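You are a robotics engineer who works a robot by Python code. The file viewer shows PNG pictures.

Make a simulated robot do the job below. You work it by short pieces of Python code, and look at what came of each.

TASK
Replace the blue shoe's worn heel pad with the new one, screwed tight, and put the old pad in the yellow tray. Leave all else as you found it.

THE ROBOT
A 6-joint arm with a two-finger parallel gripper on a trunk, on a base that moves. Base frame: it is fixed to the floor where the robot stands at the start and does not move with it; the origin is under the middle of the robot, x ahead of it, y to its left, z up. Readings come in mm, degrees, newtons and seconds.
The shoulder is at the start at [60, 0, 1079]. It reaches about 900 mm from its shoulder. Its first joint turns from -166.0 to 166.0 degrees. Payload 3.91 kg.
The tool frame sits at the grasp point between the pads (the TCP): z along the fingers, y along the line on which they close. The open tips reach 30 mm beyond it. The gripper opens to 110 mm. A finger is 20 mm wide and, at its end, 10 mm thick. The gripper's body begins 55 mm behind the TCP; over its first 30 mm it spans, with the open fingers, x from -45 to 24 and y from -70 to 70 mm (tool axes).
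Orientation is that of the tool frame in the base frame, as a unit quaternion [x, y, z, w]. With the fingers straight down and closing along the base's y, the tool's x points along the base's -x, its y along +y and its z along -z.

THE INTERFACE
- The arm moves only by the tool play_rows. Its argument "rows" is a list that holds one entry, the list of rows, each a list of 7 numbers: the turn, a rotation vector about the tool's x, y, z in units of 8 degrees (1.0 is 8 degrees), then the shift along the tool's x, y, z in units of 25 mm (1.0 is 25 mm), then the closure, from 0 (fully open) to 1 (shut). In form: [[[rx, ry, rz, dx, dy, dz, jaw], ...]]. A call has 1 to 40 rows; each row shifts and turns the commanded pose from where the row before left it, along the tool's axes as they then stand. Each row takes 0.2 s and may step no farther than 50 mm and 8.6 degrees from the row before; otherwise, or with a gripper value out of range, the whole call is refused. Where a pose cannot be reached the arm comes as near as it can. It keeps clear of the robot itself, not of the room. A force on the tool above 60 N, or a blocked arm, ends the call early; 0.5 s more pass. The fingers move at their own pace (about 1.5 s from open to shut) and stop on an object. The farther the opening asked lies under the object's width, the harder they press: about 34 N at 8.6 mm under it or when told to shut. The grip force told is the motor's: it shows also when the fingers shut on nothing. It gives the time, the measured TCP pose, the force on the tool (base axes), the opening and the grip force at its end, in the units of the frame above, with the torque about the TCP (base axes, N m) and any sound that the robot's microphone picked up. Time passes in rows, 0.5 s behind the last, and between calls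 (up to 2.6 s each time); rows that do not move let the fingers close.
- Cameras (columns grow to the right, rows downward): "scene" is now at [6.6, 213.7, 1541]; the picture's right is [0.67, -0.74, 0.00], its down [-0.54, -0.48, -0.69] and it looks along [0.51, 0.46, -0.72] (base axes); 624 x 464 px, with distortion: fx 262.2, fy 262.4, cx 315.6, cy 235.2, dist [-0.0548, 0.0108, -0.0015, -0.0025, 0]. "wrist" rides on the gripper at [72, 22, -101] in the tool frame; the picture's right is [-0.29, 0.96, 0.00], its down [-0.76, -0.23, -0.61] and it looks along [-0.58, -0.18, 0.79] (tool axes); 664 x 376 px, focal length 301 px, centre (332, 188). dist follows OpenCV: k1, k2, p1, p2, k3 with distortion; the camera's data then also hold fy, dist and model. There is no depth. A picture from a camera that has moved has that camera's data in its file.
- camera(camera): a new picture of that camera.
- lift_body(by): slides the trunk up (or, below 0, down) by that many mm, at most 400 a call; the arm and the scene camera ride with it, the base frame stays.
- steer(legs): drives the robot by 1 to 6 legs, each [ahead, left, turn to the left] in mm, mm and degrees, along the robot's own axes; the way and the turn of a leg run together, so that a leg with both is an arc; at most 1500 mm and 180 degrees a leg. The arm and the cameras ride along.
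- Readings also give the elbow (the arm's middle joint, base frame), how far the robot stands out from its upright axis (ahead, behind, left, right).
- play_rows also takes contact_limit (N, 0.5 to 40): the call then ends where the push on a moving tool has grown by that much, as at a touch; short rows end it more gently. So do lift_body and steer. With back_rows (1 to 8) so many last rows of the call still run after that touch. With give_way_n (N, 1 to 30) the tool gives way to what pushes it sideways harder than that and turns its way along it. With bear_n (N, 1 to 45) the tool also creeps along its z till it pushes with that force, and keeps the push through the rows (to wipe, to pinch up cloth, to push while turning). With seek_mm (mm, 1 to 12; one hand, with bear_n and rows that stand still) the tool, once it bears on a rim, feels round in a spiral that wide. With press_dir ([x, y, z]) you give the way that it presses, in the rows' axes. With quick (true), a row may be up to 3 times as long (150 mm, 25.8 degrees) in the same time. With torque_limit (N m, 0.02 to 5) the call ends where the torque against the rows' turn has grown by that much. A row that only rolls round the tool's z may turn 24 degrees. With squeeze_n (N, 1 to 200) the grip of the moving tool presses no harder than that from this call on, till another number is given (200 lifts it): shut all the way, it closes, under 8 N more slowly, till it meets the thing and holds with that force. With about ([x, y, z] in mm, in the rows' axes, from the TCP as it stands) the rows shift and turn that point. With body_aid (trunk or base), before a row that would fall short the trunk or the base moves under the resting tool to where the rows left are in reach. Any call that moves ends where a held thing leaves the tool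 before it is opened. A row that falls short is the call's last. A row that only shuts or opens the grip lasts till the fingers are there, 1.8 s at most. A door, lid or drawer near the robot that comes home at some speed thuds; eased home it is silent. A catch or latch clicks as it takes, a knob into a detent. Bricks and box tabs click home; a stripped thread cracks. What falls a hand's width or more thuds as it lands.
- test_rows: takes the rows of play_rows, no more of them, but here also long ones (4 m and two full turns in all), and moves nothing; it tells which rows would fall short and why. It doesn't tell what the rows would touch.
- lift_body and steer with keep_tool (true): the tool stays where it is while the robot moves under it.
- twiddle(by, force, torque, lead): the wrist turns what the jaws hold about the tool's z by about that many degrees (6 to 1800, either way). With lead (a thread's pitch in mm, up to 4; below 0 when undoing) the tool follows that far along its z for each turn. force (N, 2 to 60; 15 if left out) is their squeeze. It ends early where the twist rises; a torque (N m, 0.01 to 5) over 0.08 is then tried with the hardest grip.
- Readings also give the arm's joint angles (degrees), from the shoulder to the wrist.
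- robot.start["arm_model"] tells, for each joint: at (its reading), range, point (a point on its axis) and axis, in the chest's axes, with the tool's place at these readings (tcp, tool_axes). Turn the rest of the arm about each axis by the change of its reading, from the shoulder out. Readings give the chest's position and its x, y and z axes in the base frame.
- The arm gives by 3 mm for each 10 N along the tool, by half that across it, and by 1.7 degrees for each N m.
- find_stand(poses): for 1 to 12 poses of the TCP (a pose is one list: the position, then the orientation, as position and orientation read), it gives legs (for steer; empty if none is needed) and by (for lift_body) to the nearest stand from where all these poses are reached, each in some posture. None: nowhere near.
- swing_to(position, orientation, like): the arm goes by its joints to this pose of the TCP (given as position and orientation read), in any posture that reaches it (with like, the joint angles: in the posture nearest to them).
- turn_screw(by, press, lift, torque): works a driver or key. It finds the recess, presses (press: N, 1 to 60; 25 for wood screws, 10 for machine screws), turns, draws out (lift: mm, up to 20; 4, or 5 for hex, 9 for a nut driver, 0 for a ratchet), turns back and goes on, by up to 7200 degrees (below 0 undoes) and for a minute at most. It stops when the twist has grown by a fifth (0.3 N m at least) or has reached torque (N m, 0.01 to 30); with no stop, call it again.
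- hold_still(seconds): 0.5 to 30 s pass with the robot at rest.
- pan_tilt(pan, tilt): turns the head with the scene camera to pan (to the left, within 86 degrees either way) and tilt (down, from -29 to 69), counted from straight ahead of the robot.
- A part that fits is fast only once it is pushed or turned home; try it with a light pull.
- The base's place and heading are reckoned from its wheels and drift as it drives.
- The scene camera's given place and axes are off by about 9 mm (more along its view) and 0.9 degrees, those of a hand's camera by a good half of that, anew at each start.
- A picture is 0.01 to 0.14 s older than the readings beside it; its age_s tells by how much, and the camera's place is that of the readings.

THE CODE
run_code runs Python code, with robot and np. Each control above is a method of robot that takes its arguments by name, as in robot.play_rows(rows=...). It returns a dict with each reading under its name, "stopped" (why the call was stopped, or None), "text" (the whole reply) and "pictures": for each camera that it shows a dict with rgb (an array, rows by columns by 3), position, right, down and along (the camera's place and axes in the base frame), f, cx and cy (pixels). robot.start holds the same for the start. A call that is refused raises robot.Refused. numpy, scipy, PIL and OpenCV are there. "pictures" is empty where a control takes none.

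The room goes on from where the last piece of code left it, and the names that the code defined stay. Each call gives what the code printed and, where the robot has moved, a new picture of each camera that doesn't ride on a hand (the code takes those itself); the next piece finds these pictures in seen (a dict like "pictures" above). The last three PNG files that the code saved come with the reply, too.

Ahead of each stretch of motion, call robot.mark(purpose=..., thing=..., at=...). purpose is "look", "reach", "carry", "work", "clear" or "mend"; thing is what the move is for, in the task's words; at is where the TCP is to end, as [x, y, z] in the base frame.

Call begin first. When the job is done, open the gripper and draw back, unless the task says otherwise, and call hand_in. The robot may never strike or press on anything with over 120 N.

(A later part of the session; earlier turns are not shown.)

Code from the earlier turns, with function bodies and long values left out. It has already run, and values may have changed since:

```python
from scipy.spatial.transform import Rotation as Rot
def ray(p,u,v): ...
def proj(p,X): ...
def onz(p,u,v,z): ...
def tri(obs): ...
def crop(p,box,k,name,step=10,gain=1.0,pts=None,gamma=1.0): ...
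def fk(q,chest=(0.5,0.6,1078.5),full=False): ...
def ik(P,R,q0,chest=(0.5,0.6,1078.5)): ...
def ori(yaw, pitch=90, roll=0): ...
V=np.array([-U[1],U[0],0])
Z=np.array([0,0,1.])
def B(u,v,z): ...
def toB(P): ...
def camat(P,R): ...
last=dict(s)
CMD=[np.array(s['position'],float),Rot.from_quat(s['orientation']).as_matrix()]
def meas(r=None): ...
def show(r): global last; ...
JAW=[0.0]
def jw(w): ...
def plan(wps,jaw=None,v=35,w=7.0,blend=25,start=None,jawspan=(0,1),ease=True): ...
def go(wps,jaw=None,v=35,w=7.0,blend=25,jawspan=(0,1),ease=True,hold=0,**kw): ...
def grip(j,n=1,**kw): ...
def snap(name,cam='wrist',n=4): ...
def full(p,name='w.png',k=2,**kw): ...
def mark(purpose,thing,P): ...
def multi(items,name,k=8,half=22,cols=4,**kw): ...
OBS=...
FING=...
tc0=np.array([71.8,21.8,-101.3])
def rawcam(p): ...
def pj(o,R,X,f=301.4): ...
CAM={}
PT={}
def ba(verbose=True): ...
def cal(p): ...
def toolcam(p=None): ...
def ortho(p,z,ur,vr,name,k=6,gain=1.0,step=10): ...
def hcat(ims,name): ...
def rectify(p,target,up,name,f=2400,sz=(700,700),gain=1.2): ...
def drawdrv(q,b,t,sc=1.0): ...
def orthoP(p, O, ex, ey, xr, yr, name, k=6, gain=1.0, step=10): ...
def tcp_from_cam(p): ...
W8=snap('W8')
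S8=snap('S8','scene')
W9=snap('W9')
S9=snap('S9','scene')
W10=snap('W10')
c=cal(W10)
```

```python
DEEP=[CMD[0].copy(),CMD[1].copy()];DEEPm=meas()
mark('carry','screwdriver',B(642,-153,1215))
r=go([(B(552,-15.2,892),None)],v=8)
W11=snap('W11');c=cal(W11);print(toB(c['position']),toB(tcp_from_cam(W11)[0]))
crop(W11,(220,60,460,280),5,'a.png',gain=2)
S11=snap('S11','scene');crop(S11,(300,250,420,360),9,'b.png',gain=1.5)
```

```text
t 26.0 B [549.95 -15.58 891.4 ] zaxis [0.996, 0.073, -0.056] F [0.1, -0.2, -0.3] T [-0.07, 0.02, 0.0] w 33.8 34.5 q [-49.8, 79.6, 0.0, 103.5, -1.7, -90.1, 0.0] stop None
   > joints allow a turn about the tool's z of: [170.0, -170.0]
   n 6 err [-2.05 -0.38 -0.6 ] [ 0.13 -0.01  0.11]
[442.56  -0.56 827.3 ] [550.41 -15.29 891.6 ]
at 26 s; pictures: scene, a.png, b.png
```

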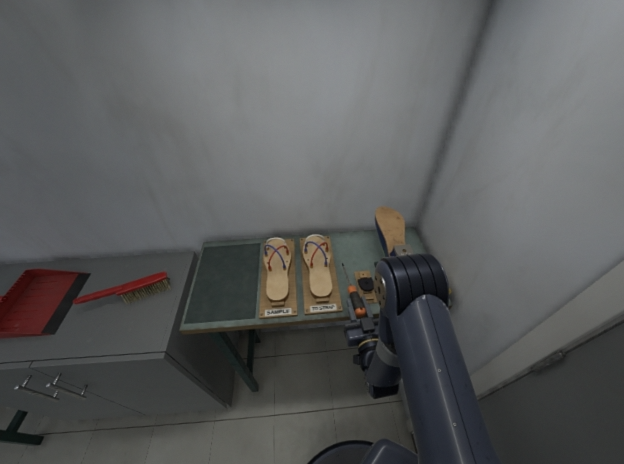

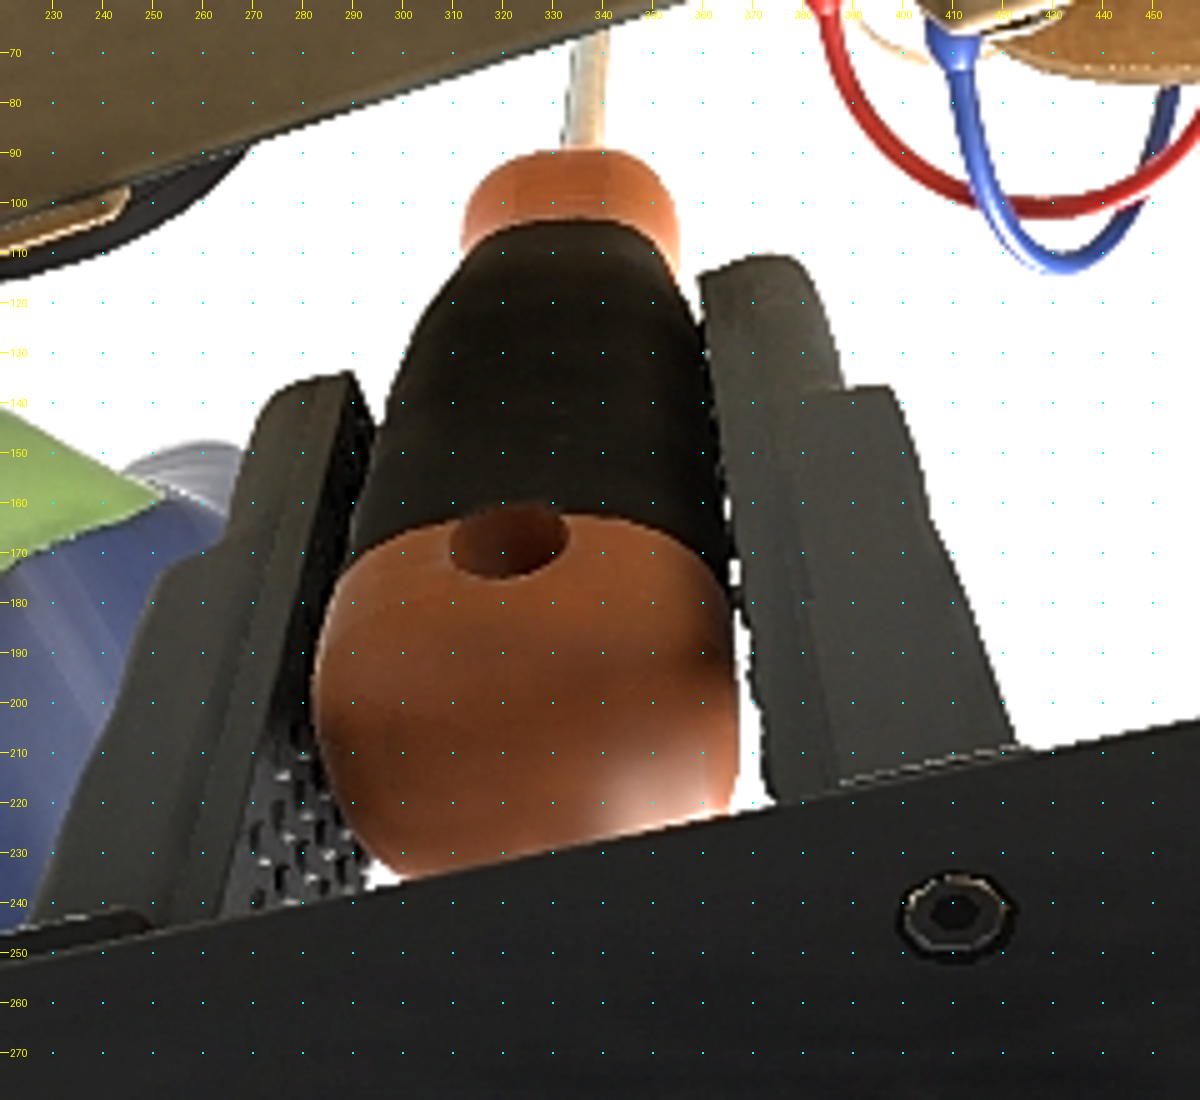

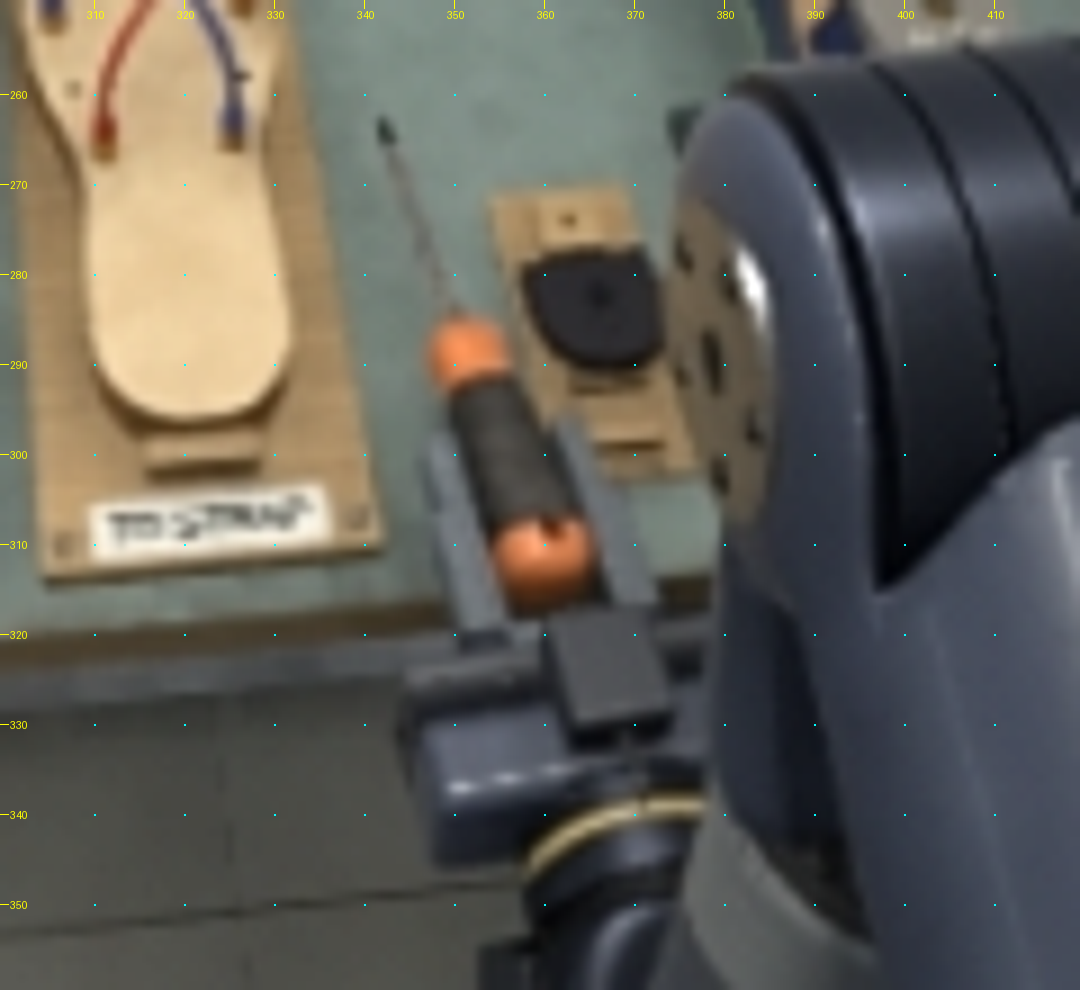

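```python
r=go([(B(548,-20,990),ori(51,15)),(B(570,-50,1150),ori(49,55)),(B(620,-105,1228),ori(47.3,81)),(B(642,-153,1222),ori(47.3,90))],v=26,w=5.5,blend=60)
W12=snap('W12');c=cal(W12);print(toB(c['position']),toB(tcp_from_cam(W12)[0]))
tc=toolcam()
print([proj(tc,[0,0,z]) for z in (75,160,170,180)],proj(c,PT['screw']))
crop(W12,(290,10,390,110),11,'a.png',gain=1.2)
S12=snap('S12','scene');crop(S12,(350,150,470,280),8,'b.png',gain=1.5)
full(W12,'c.png')
```

```text
t 28.8 B [ 562.08  -39.49 1094.  ] zaxis [0.758, 0.029, -0.651] F [0.0, 0.0, -0.7] T [-0.02, 0.03, -0.01] w 33.0 33.7 q [-47.1, 27.2, 0.0, 106.1, -34.4, -3.2, 32.9] stop None
   > out of reach, approached as far as the arm can: row 10 (row 10: the arm can't take that pose from this posture; short by 9.0 mm and 2.0 degrees)
   > joints allow a turn about the tool's z of: [150.0, -230.0]
   n 20 err [ -79.92  113.51 -128.  ] [ -0.98 -49.36  -2.03]
[ 437.32  -20.94 1107.56] [ 560.93  -38.23 1094.02]
[array([330.25, 104.04]), array([330.91,  63.63]), array([330.97,  60.24]), array([331.02,  57.05])] [179.43 127.13]
at 29 s; pictures: scene, a.png, b.png, c.png
```

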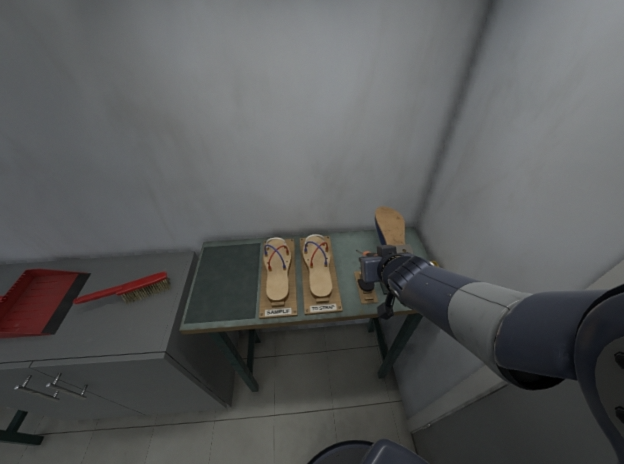

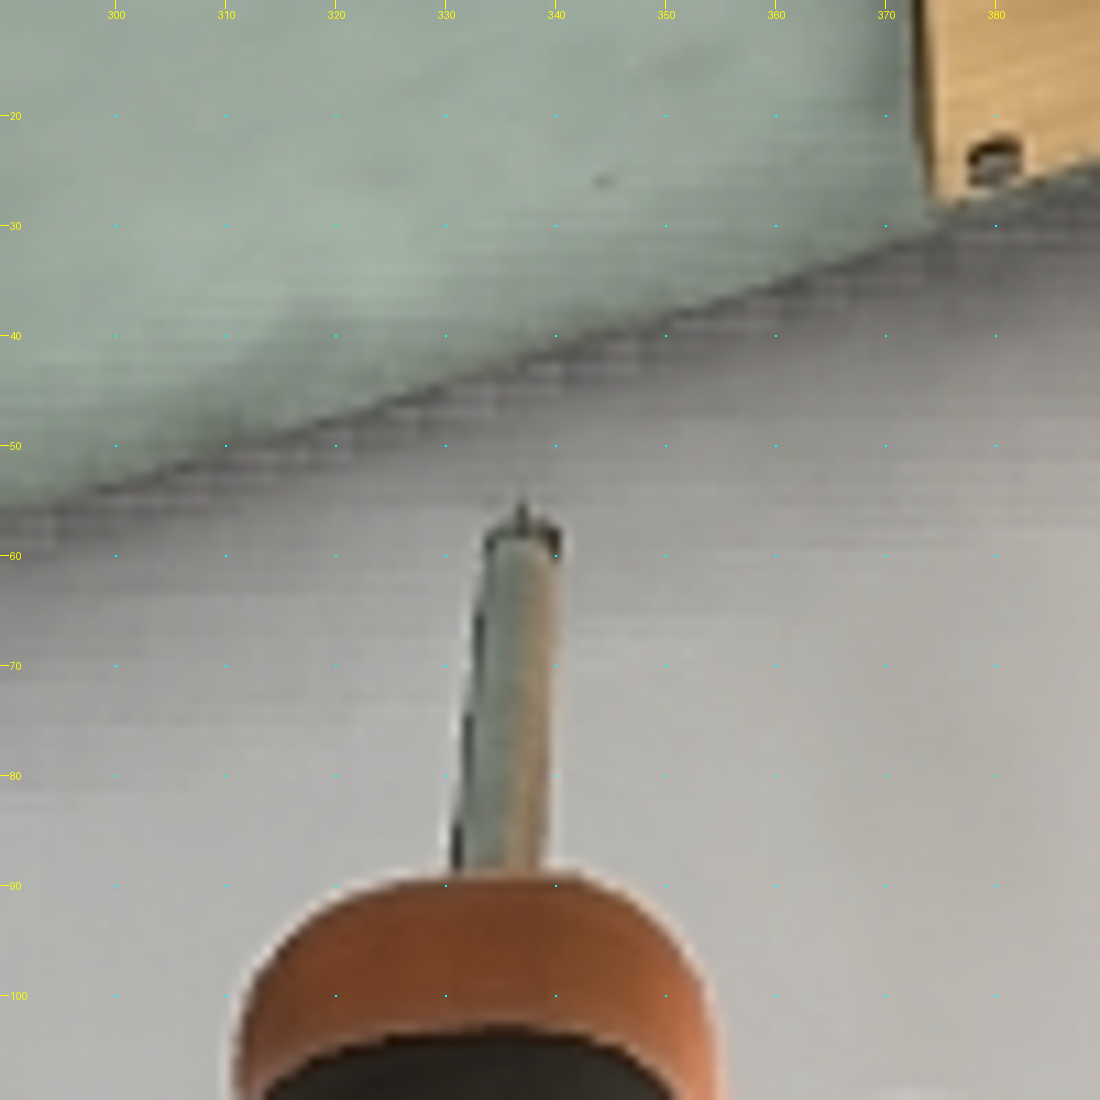

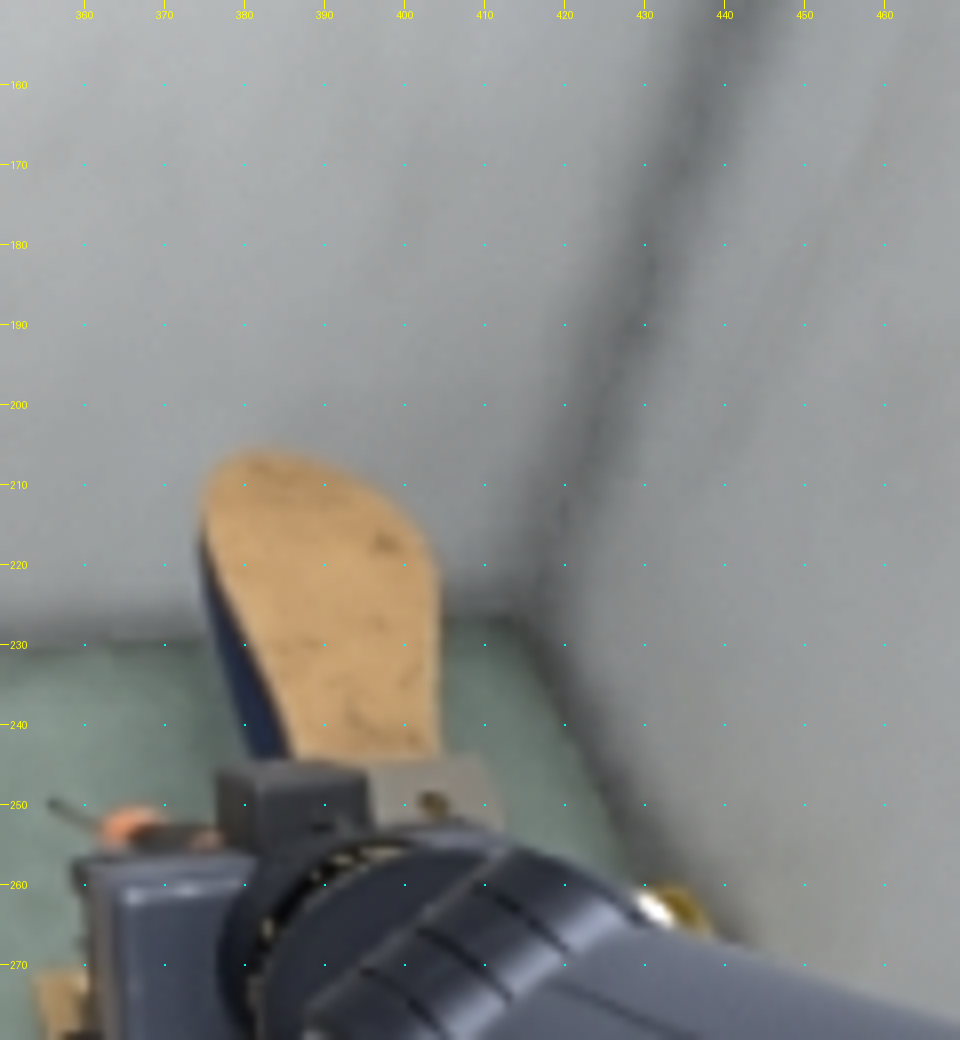

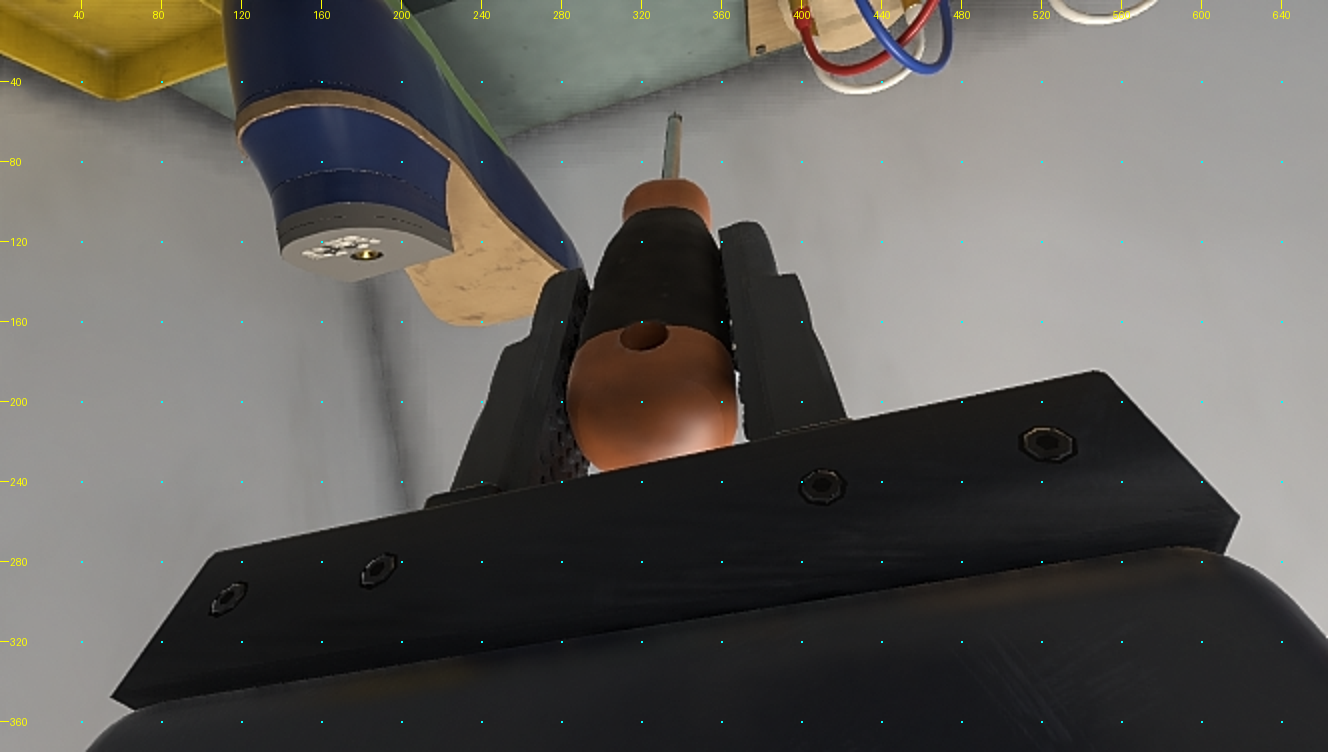

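```python
multi([('W12',182,126),('W12',220,120),('W11',334,100),('W12',334,100)],'a.png',k=12,half=25,cols=2)
qa=np.array(last['joint angles']);ch=np.array(last['chest position'])
qb,e=ik(B(642,-153,1228),ori(47.3),[-37,45,0,36,0,98,-9],ch);print(qb,e)
for t in np.linspace(0,1,11):
    P,R=fk(qa+(qb-qa)*t,ch);print(toB(P),toB(P+R[:,2]*175))
```

```text
[-37.01  53.84   0.    22.29  -0.02 103.89 -10.29] 1.6087517491520913e-10
[ 561.5   -39.43 1094.26] [694.27 -34.35 980.37]
[ 592.22  -69.47 1102.31] [717.55 -83.85 981.02]
[ 616.12  -95.93 1111.67] [ 730.68 -125.64  982.77]
[ 633.96 -117.95 1122.  ] [ 735.36 -158.23  985.18]
[ 646.59 -135.06 1133.2 ] [ 733.33 -180.91  988.29]
[ 654.78 -147.17 1145.37] [ 726.22 -193.72  992.54]
[ 659.12 -154.61 1158.74] [ 715.26 -197.38  998.6 ]
[ 659.98 -157.98 1173.57] [ 701.24 -193.24 1007.2 ]
[ 657.49 -158.15 1190.06] [ 684.48 -183.06 1018.96]
[ 651.57 -156.12 1208.25] [ 664.87 -168.92 1034.23]
[ 642. -153. 1228.] [ 642. -153. 1053.]
at 29 s; pictures: a.png
```

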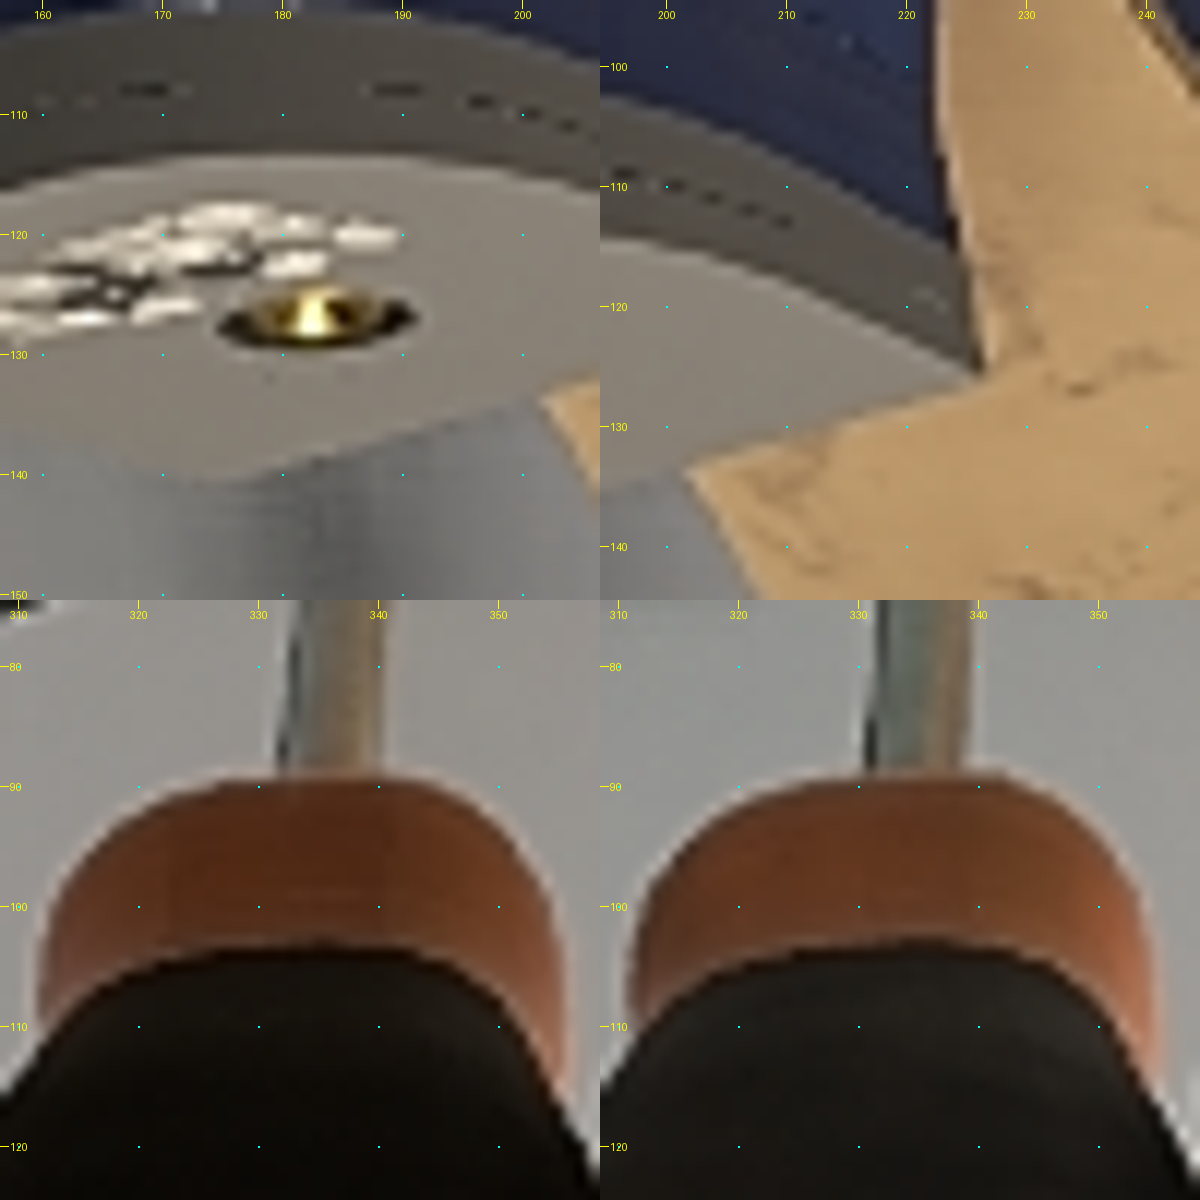

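```python
OBS['screw']['W12']=(183,127.1);OBS['old_l']['W12']=(226.7,126);OBS['old_r']['W12']=(174,141)
FING+= [((1,33.8/2),(358.7,114.3)),((1,-33.8/2),(290,133.6))]
ba()
def apply_rows(P,R,rows):
    for r_ in rows:
        P=P+R@np.array(r_[3:6])*25;R=R@Rot.from_rotvec(np.radians(np.array(r_[:3])*8)).as_matrix()
    return P,R
st=[B(552,-15.2,892),ori(51.6,3.2)]
rows,_,_,_=plan([(B(548,-20,990),ori(51,15)),(B(570,-50,1150),ori(49,55)),(B(620,-105,1228),ori(47.3,81)),(B(642,-153,1222),ori(47.3,90))],v=26,w=5.5,blend=60,start=st)
Pm,Rm=meas()
for k in (9,10):
    P,R=apply_rows(*st,rows[:k]);print(k,toB(P),toB(Pm-P),np.degrees(Rot.from_matrix(R.T@Rm).as_rotvec()))
CMD[:]=[(Pm+tcp_from_cam(W12)[0])/2,Rm]
SH=np.array(last['chest position'])+[59.8,-0.8,0]
def inplane(P,pitch):
    d=P-SH;return ori(np.degrees(np.arctan2(d[1],d[0])),pitch)
def jpath(rows):
    P,R=CMD;q=np.array(last['joint angles']);ch=np.array(last['chest position'])
    for r_ in rows:
        P,R=apply_rows(P,R,[r_]);q,e=ik(P,R,q,ch);print(toB(P),q.round(),toB(P+175*R[:,2]).round())
P1=B(572,-42,1150)
wp=[(P1,inplane(P1,56)),(B(620,-100,1226),ori(47.3,81)),(B(642,-153,1222),ori(47.3,90))]
rows,_,_,_=plan(wp,v=26,w=5.5,blend=30);jpath(rows);print(robot.test_rows(rows=[rows])['text'])
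```

```text
mount [ 1.4   2.31 -0.49 -0.57 -0.05 -0.22  9.31 29.15] sd [0.55 1.01 0.87 0.22 0.2  0.13 0.2  1.09] rms 0.4495391642621034
{'W0': [0.18, -0.09, -0.01, 0.07, 0.06, 0.0], 'W1': [0.23, 0.26, -0.01, -0.09, 0.07, -0.01], 'W12': [-0.53, 0.04, -0.13, -0.0, -0.17, -0.02], 'W2': [-0.12, -0.04, 0.01, -0.02, -0.03, -0.01], 'W3': [0.09, -0.08, -0.13, 0.02, 0.01, 0.01]}
b_fl [582.55 -37.11 853.32] [0.94 0.95 1.2 ] [0.2, 0.1, 0.0]
b_fr [582.57 -90.08 853.38] [0.97 0.89 1.2 ] [0.1, 0.2, 0.2, 0.0]
b_bl [706.33 -36.68 853.64] [1.2  1.39 1.45] [0.3, 0.3, 0.0]
b_br [707.54 -89.43 852.69] [2.   2.06 3.66] [0.1, 0.0, 0.1]
padhole [648.07 -65.54 866.62] [0.97 1.04 1.22] [0.1, 0.1, 0.2, 0.1]
blkhole [687.18 -63.04 860.58] [1.13 1.22 1.37] [0.0, 0.1, 0.0]
pad_l [668.45 -40.   862.53] [1.   1.15 1.27] [0.1, 0.3, 0.3, 0.1]
pad_r [672.14 -87.75 862.29] [1.74 1.79 3.46] [0.1, 0.4, 0.4]
hang [636.46   1.61 881.78] [0.83 1.02 1.11] [0.0, 0.3, 0.1, 0.2]
bolt_l [ 619.13 -125.23  864.77] [1.05 0.96 1.25] [0.3, 0.2, 0.1]
bolt_r [ 619.42 -181.04  864.79] [1.14 1.01 1.33] [0.1, 0.2, 0.2]
bar_l [593.07 -49.9  861.  ] [0.9  0.92 1.15] [0.1, 0.2, 0.0, 0.2]
bar_r [592.82 -77.36 861.15] [0.93 0.9  1.17] [0.3, 0.1, 0.4, 0.1]
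sh [747.22  53.89 888.04] [1.3 2.4 2.6] [0.2, 0.1, 0.2]
speck [601.62  -8.16 849.9 ] [0.92 1.06 1.21] [0.1, 0.2, 0.1]
screw [ 642.57 -153.09 1023.53] [1.09 0.69 1.09] [0.3, 0.2, 0.5]
old_l [ 664.93 -128.92 1023.66] [1.11 0.79 1.1 ] [0.2, 0.1, 0.2]
old_r [ 664.64 -176.97 1024.14] [1.28 0.74 1.19] [0.2, 0.1, 0.3]
fing [[-0.1, -0.3], [-0.5, -0.2], [-0.0, 0.2], [0.7, 0.1], [0.4, 0.5], [-0.6, 0.2], [-0.4, 0.1], [0.9, -0.6]]
9 [ 560.57  -37.15 1081.45] [ 1.5  -2.34 12.55] [0.37 2.77 0.13]
10 [ 563.68  -41.32 1102.78] [-1.6   1.83 -8.78] [ 0.14 -2.62 -0.01]
[ 562.62  -39.19 1099.96] [ -47.   26.    0.  105. -127.   -2.  125.] [692. -35. 982.]
[ 565.33  -40.   1114.41] [ -47.   25.    0.  101. -174.  -10.  173.] [686. -37. 988.]
[ 569.07  -41.45 1132.99] [ -47.   24.    0.   96. -179.  -22.  178.] [678. -40. 996.]
[ 574.84  -46.36 1150.67] [ -47.   25.    0.   89. -179.  -33.  179.] [ 671.  -46. 1005.]
[ 582.96  -55.29 1167.19] [ -46.   26.    0.   82. -179.  -43.  178.] [ 666.  -55. 1013.]
[ 592.81  -67.15 1182.95] [ -44.   29.    0.   74. -179.  -54.  176.] [ 662.  -67. 1022.]
[ 602.74  -79.15 1198.67] [ -43.   32.    0.   65. -179.  -65.  175.] [ 657.  -79. 1032.]
[ 612.49  -91.54 1213.2 ] [ -42.   36.    0.   55. -179.  -76.  175.] [ 651.  -91. 1043.]
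[ 621.94 -106.97 1222.28] [ -41.   41.    0.   45. -179.  -85.  173.] [ 646. -107. 1049.]
[ 631.8  -128.43 1223.85] [ -39.   47.    0.   36. -179.  -93.  172.] [ 645. -128. 1049.]
[ 639.02 -145.83 1222.54] [ -38.   51.    0.   28. -180. -100.  170.] [ 643. -146. 1048.]
[ 642. -153. 1222.] [ -37.   54.    0.   24. -180. -103.  170.] [ 642. -153. 1047.]
would fall short: row 1, 2, 3, 4, 5, 6, 7, 8, 9, 10, 11, 12 (row 1: the arm can't take that pose from this posture; short by 5.0 mm and 1.0 degrees; another posture of the arm reaches the last pose; with body_aid the robot looks for a place from which the rows are in reach)
at 29 s; pictures: scene
```

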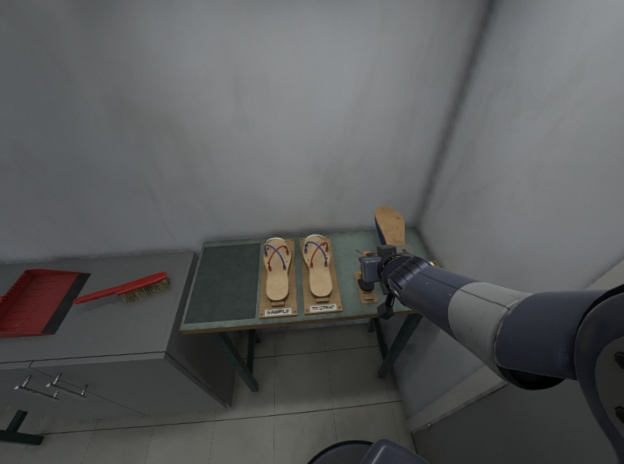

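```python
def swing(P,R,qguess,do=True,L=175):
    qa=np.array(last['joint angles']);ch=np.array(last['chest position'])
    qb,e=ik(P,R,qguess,ch);print(qb,e)
    if not do:
        for t in np.linspace(0,1,9):
            p,r_=fk(qa+(qb-qa)*t,ch);print(toB(p),toB(p+r_[:,2]*L),toB(p+r_@tc0))
        return
    r=robot.swing_to(position=[float(x) for x in P],orientation=[float(x) for x in Rot.from_matrix(R).as_quat()],like=[float(x) for x in qb]);show(r)
    Pm,Rm=meas(r);print('   err',toB(Pm-P),np.degrees(Rot.from_matrix(R.T@Rm).as_rotvec()))
    CMD[:]=[Pm,Rm] if r['stopped'] else [np.array(P,float),R]
    return r
P1=B(600,-55,1215);R1=inplane(P1,74)
swing(P1,R1,[-47,30,0,72,0,63,0],do=False)
```

```text
[-46.18  32.18   0.    62.02  -0.02  69.83   0.01] 2.439487185808896e-13
[ 561.5   -39.43 1094.26] [694.27 -34.35 980.37] [ 437.14  -22.23 1105.7 ]
[ 578.69  -57.64 1105.18] [705.38 -67.38 984.85] [ 456.5   -31.43 1121.73]
[ 591.27  -71.37 1117.03] [709.46 -92.01 989.63] [ 471.96  -37.79 1140.04]
[ 599.87  -80.15 1129.72] [ 707.83 -107.43  994.72] [ 483.95  -41.3  1160.49]
[ 605.12  -83.85 1143.41] [ 701.74 -113.36 1000.52] [ 492.91  -42.2  1183.  ]
[ 607.52  -82.61 1158.41] [ 692.23 -110.1  1007.76] [ 499.16  -40.95 1207.55]
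[ 607.4   -76.87 1175.09] [ 679.97  -98.49 1017.32] [ 502.93  -38.2  1234.1 ]
[ 604.91  -67.36 1193.86] [ 665.31  -79.86 1030.09] [ 504.35  -34.72 1262.53]
[ 600.  -55. 1215.] [ 648.23  -55.95 1046.78] [ 503.51  -31.3  1292.59]
at 29 s; pictures: none, as the robot has not moved
```

```python
P1=B(568,-38,1140);R1=inplane(P1,52)
swing(P1,R1,[-47,25,0,95,0,23,0],do=False)
r=swing(P1,R1,[-47,25,0,95,0,23,0])
wp=[(B(615,-95,1226),ori(47.3,80)),(B(642.5,-158,1218),ori(47.3,90))]
rows,_,_,_=plan(wp,v=26,w=5.5,blend=40);t=robot.test_rows(rows=[rows])['text'];print(t)
if t.startswith('every') and not r['stopped']:
    r=go(wp,v=26,w=5.5,blend=40)
W13=snap('W13');c=cal(W13);print(toB(c['position']),toB(tcp_from_cam(W13)[0]))
tc=toolcam()
print([proj(tc,[0,0,z]) for z in (75,160,170,180)],proj(c,PT['screw']))
crop(W13,(290,10,390,110),11,'a.png',gain=1.2)
S13=snap('S13','scene');crop(S13,(350,150,470,280),8,'b.png',gain=1.5)
```

```text
[-47.97  23.63   0.    94.82  -0.05  23.58   0.04] 2.502302067598706e-10
[ 561.5   -39.43 1094.26] [694.27 -34.35 980.37] [ 437.14  -22.23 1105.7 ]
[ 564.82  -45.18 1100.19] [695.81 -45.59 984.15] [ 441.12  -24.7  1113.25]
[ 567.15  -49.36 1105.85] [695.71 -53.95 987.21] [ 444.16  -26.28 1121.11]
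[ 568.62  -51.88 1111.32] [694.26 -59.23 989.72] [ 446.36  -26.94 1129.28]
[ 569.4   -52.66 1116.68] [691.74 -61.3  991.85] [ 447.85  -26.7  1137.78]
[ 569.62  -51.66 1122.08] [688.42 -60.08 993.86] [ 448.75  -25.57 1146.63]
[ 569.39  -48.86 1127.66] [684.53 -55.55 996.03] [ 449.15  -23.62 1155.87]
[ 568.83  -44.29 1133.57] [680.25 -47.75 998.67] [ 449.14  -20.92 1165.53]
[ 568.  -38. 1140.] [ 675.73  -36.77 1002.1 ] [ 448.81  -17.56 1175.62]
[-47.97  23.63   0.    94.82  -0.05  23.58   0.04] 2.502302067598706e-10
Traceback (most recent call last):
  File "code29", line 4, in <module>
    r=swing(P1,R1,[-47,25,0,95,0,23,0])
  File "code28", line 9, in swing
    r=robot.swing_to(position=[float(x) for x in P],orientation=[float(x) for x in Rot.from_matrix(R).as_quat()],like=[float(x) for x in qb]);show(r)
Refused: it found no way there; nothing moved
at 29 s; pictures: scene
```

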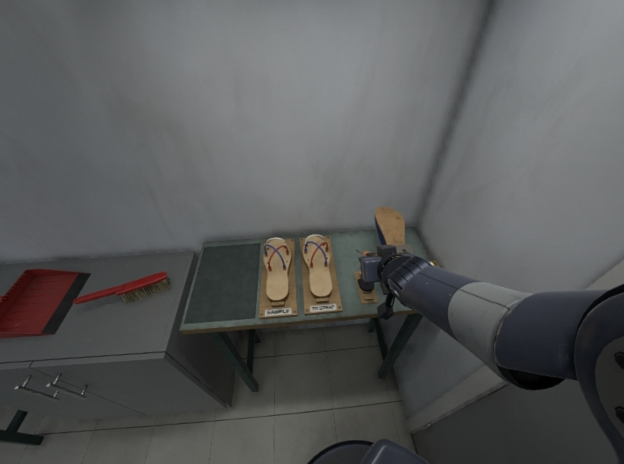

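```python
def rows_from_poses(poses,start,j):
    P,R=start;rows=[]
    for Pn,Rn in poses:
        rows.append([float(x) for x in [*(np.degrees(Rot.from_matrix(R.T@Rn).as_rotvec())/8),*(R.T@(Pn-P)/25),j]]);P,R=Pn,Rn
    return rows
qa=np.array(last['joint angles']);ch=np.array(last['chest position'])
def fkn(q,ch):
    P,R=fk(q,ch);return P,Rot.from_matrix(R).as_matrix()
for d5 in (4,7,10):
  for d4 in (0,3,6):
    poses=[fkn(qa+np.array([0,-.8,0,-3.5,d4,d5,-d4])*i,ch) for i in range(1,5)]
    rows=rows_from_poses(poses,fkn(qa,ch),1.0)
    print(d5,d4,robot.test_rows(rows=[rows])['text'][:200])
```

```text
4 0 would fall short: row 1 (row 1: the arm can't take that pose from this posture; short by 9.0 mm and 1.0 degrees; another posture of the arm reaches the last pose; with body_aid the robot looks for a p
4 3 would fall short: row 1, 2, 3, 4 (row 1: the arm can't take that pose from this posture; short by 9.0 mm and 1.0 degrees; another posture of the arm reaches the last pose; with body_aid the robot look
4 6 would fall short: row 1, 2, 3 (row 1: the arm can't take that pose from this posture; short by 9.0 mm and 1.0 degrees; another posture of the arm reaches the last pose; with body_aid the robot looks f
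7 0 every row is in reach
7 3 would fall short: row 1, 2, 3, 4 (row 1: the arm can't take that pose from this posture; short by 16.0 mm and 3.0 degrees; another posture of the arm reaches the last pose; with body_aid the robot loo
7 6 would fall short: row 1, 2, 3, 4 (row 1: the arm can't take that pose from this posture; short by 16.0 mm and 3.0 degrees; another posture of the arm reaches the last pose; with body_aid the robot loo
10 0 every row is in reach
10 3 every row is in reach
10 6 every row is in reach
at 29 s; pictures: scene
```

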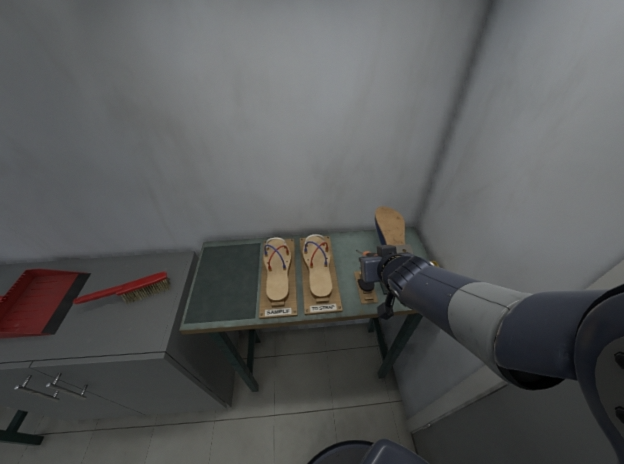

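```python
def run(rows,**kw):
    P,R=apply_rows(*CMD,rows)
    r=robot.play_rows(rows=[rows],**kw);JAW[0]=rows[-1][6];show(r)
    Pm,Rm=meas(r)
    print('   n',len(rows),'err',toB(Pm-P),np.degrees(Rot.from_matrix(R.T@Rm).as_rotvec()))
    CMD[:]=[Pm,Rm] if (r['stopped'] or 'out of reach' in r['text']) else [P,R]
    return r
def go(wps,jaw=None,v=35,w=7.0,blend=25,jawspan=(0,1),ease=True,hold=0,**kw):
    for sc in (1,.95,1.05,.9,1.1,.85,1.15,.8):
        rows,P,R,j=plan(wps,jaw,v*sc,min(w*sc,8.4),blend,None,jawspan,ease)
        rows+=[[0,0,0,0,0,0,j]]*hold
        t=robot.test_rows(rows=[rows])['text']
        if t.startswith('every'): return run(rows,**kw)
    raise RuntimeError(t)
poses=[fkn(qa+np.array([0,-.8,0,-3.5,6,10,-6]),ch),fkn(qa+np.array([0,-1.6,0,-8,20,19,-20]),ch)]
rows=rows_from_poses(poses,fkn(qa,ch),1.0)
st=apply_rows(*CMD,rows)
wp=[(B(615,-95,1226),ori(47.3,80)),(B(642.5,-158,1220),ori(47.3,90))]
rows+=plan(wp,v=24,w=5.5,blend=40,start=st)[0]
jpath(rows)
t=robot.test_rows(rows=[rows])['text'];print(t)
if t.startswith('every'):
    r=run(rows)
W13=snap('W13');c=cal(W13);print(toB(c['position']),toB(tcp_from_cam(W13)[0]))
tc=toolcam()
print([proj(tc,[0,0,z]) for z in (75,160,170,180)],proj(c,PT['screw']))
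crop(W13,(290,10,390,110),11,'a.png',gain=1.2)
S13=snap('S13','scene');crop(S13,(350,150,470,280),8,'b.png',gain=1.5)
```

```text
[ 564.34  -56.86 1102.25] [-47.  26.   0. 103. -29.   7.  27.] [688. -67. 979.]
[ 569.59  -59.19 1117.75] [-47.  26.   0.  98. -15.  16.  13.] [684. -71. 986.]
[ 571.96  -61.06 1123.4 ] [-47.  26.   0.  96. -11.  19.   9.] [683. -73. 988.]
[ 577.72  -65.6  1137.13] [-46.  26.   0.  91.  -6.  28.   3.] [679. -76. 995.]
[ 585.17  -71.48 1154.89] [-45.  27.   0.  84.  -2.  38.  -0.] [ 673.  -80. 1004.]
[ 592.63  -77.35 1172.66] [-44.  29.   0.  77.  -1.  49.  -3.] [ 667.  -84. 1014.]
[ 600.08  -83.23 1190.42] [-43.  31.   0.  69.   0.  60.  -4.] [ 660.  -87. 1026.]
[ 607.38  -90.13 1205.86] [-42.  34.   0.  60.   1.  70.  -5.] [ 653.  -92. 1037.]
[ 614.38  -99.14 1216.48] [-41.  39.   0.  51.   1.  80.  -6.] [ 645.  -99. 1044.]
[ 623.83 -115.68 1223.31] [-40.  43.   0.  43.   1.  88.  -7.] [ 644. -116. 1050.]
[ 632.79 -135.75 1222.12] [-38.  48.   0.  35.   1.  94.  -9.] [ 644. -136. 1047.]
[ 639.67 -151.51 1220.62] [-37.  52.   0.  27.   0. 100. -10.] [ 643. -152. 1046.]
[ 642.5 -158.  1220. ] [-37.  54.   0.  24.  -0. 103. -11.] [ 642. -158. 1045.]
every row is in reach
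t 32.2 B [ 644.07 -160.04 1218.8 ] zaxis [-0.001, 0.003, -1.0] F [-0.2, -0.3, -1.3] T [0.02, 0.03, 0.0] w 33.0 33.9 q [-36.3, 54.6, 0.0, 22.1, 0.2, 103.3, -10.9] stop None
   > joints allow a turn about the tool's z of: [180.0, -160.0]
   n 13 err [ 1.57 -2.04 -1.2 ] [-0.15  0.06  0.01]
[ 574.75 -137.8  1323.  ] [ 644.92 -160.6  1220.69]
[array([330.29, 103.8 ]), array([331.06,  63.61]), array([331.12,  60.24]), array([331.18,  57.07])] [337.8  48.3]
at 32 s; pictures: scene, a.png, b.png
```

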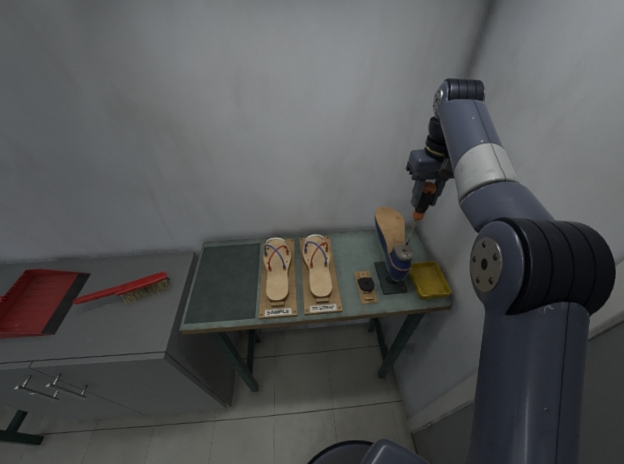

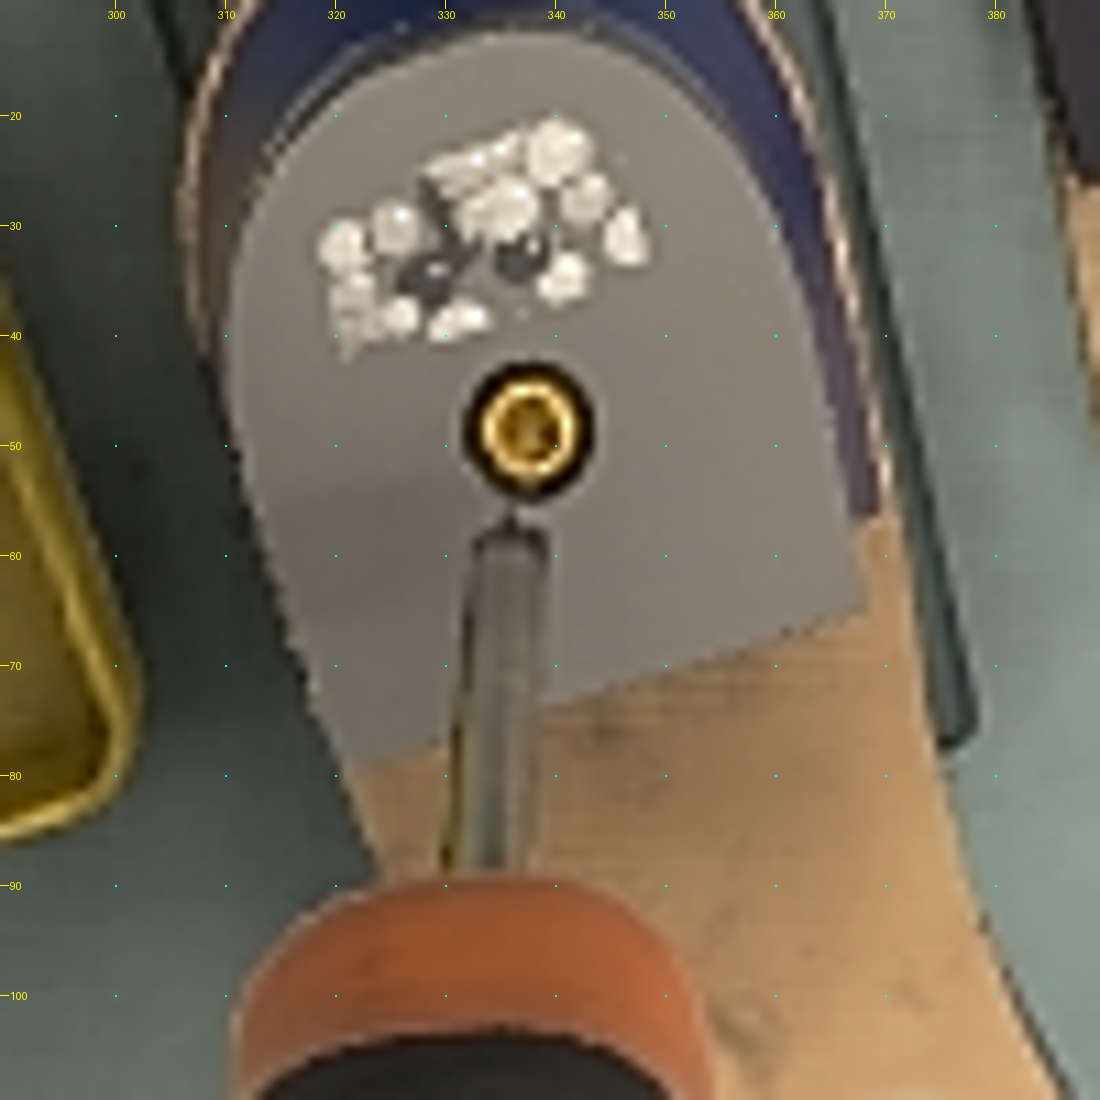

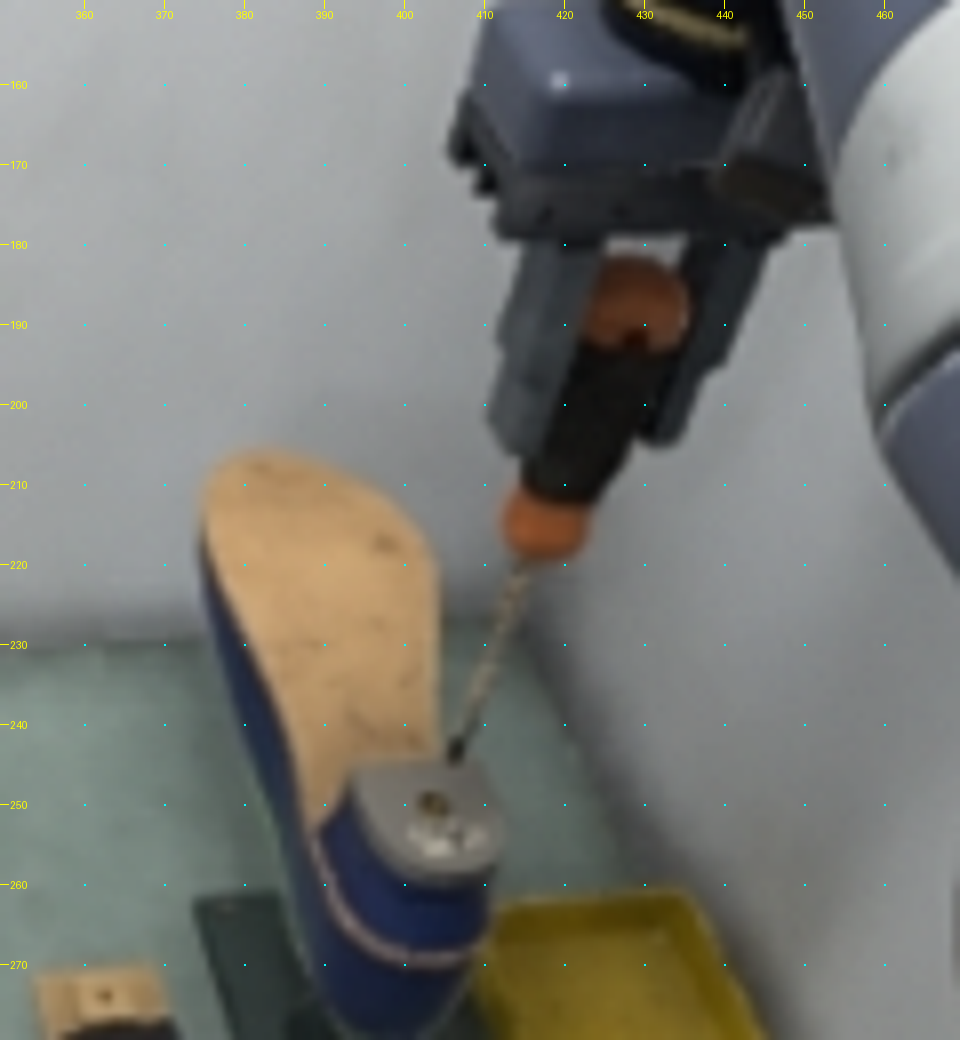

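```python
OBS['screw']['W13']=(337.6,48.6);OBS['old_l']['W13']=(368.2,65.2);OBS['old_r']['W13']=(321.3,79.6)
ba(False);print(toB(PT['screw']))
c=CAM['W13'];tc=toolcam()
off=proj(S13,PT['screw'])-np.array([403.6,249.8]);print(off)
X,e=tri([(c,336,57.5),(S13,*(np.array([405.8,245.3])+off))]);print('tip',toB(X),e)
def tool_on_z(u,v,z): return onz(toolcam(),u,v,z)
print(tool_on_z(336,57.5,174.5),tool_on_z(335.6,61.5,161.5))
Rt=np.c_[c['right'],c['down'],c['along']]@np.c_[tc['right'],tc['down'],tc['along']].T;Pt=c['position']-Rt@tc['position']
print(toB(Pt),Rt.T@(X-Pt))
for z in (172,174.5,177): print(z,toB(Pt+Rt@tool_on_z(336,57.5,z)-PT['screw']))
q=rectify(dict(tc,rgb=W13['rgb']),np.array([0,0,40.]),np.array([1.,0,0]),None,f=1500,sz=(700,1000),gain=2)
t=tool_on_z(336,57.5,174.5)
drawdrv(q,np.array([-1,-1,-32.5]),t).save('a.png')
```

```text
mount [ 1.39  2.41 -0.47 -0.53 -0.05 -0.21  9.3  29.16] sd [0.54 0.97 0.86 0.21 0.19 0.12 0.2  1.08] rms 0.4558662834290557
fing [[-0.1, -0.3], [-0.5, -0.2], [-0.0, 0.1], [0.7, 0.1], [0.4, 0.4], [-0.6, 0.1], [-0.4, 0.1], [0.9, -0.6]]
[ 642.62 -153.15 1023.41]
[-4.12 -1.88]
tip [ 645.08 -156.12 1040.5 ] [0.4, 0.4]
[ -0.1    4.41 174.5 ] [  0.22   4.05 161.5 ]
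[ 644.4  -160.29 1219.74] [ -1.01   3.74 179.25]
172 [ 0.92 -2.15 24.34]
174.5 [ 1.55 -2.31 21.84]
177 [ 2.17 -2.47 19.34]
at 32 s; pictures: a.png
```

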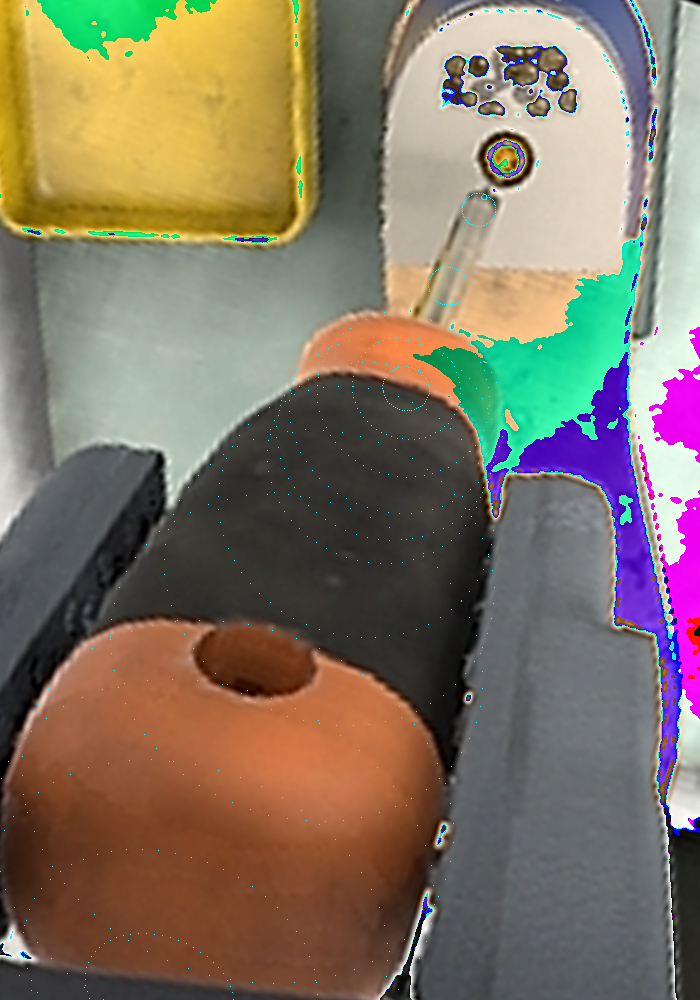

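```python
tgt=CMD[0]+B(-2.2,2.5,-12)
mark('reach','heel screw',tgt)
r=go([(tgt,None)],v=10)
W14=snap('W14');crop(W14,(305,25,365,85),16,'a.png',gain=1.2,step=5)
S14=snap('S14','scene');crop(S14,(385,215,435,265),16,'b.png',gain=1.5,step=5)
```

```text
t 33.2 B [ 640.9  -157.79 1208.7 ] zaxis [-0.001, 0.003, -1.0] F [0.4, 0.2, -0.3] T [-0.01, 0.02, -0.01] w 33.0 34.4 q [-36.4, 53.4, 0.0, 26.3, 0.2, 100.3, -10.8] stop None
   > joints allow a turn about the tool's z of: [180.0, -160.0]
   n 3 err [ 0.6  -2.29  0.7 ] [-0.15  0.06  0.01]
at 33 s; pictures: scene, a.png, b.png
```

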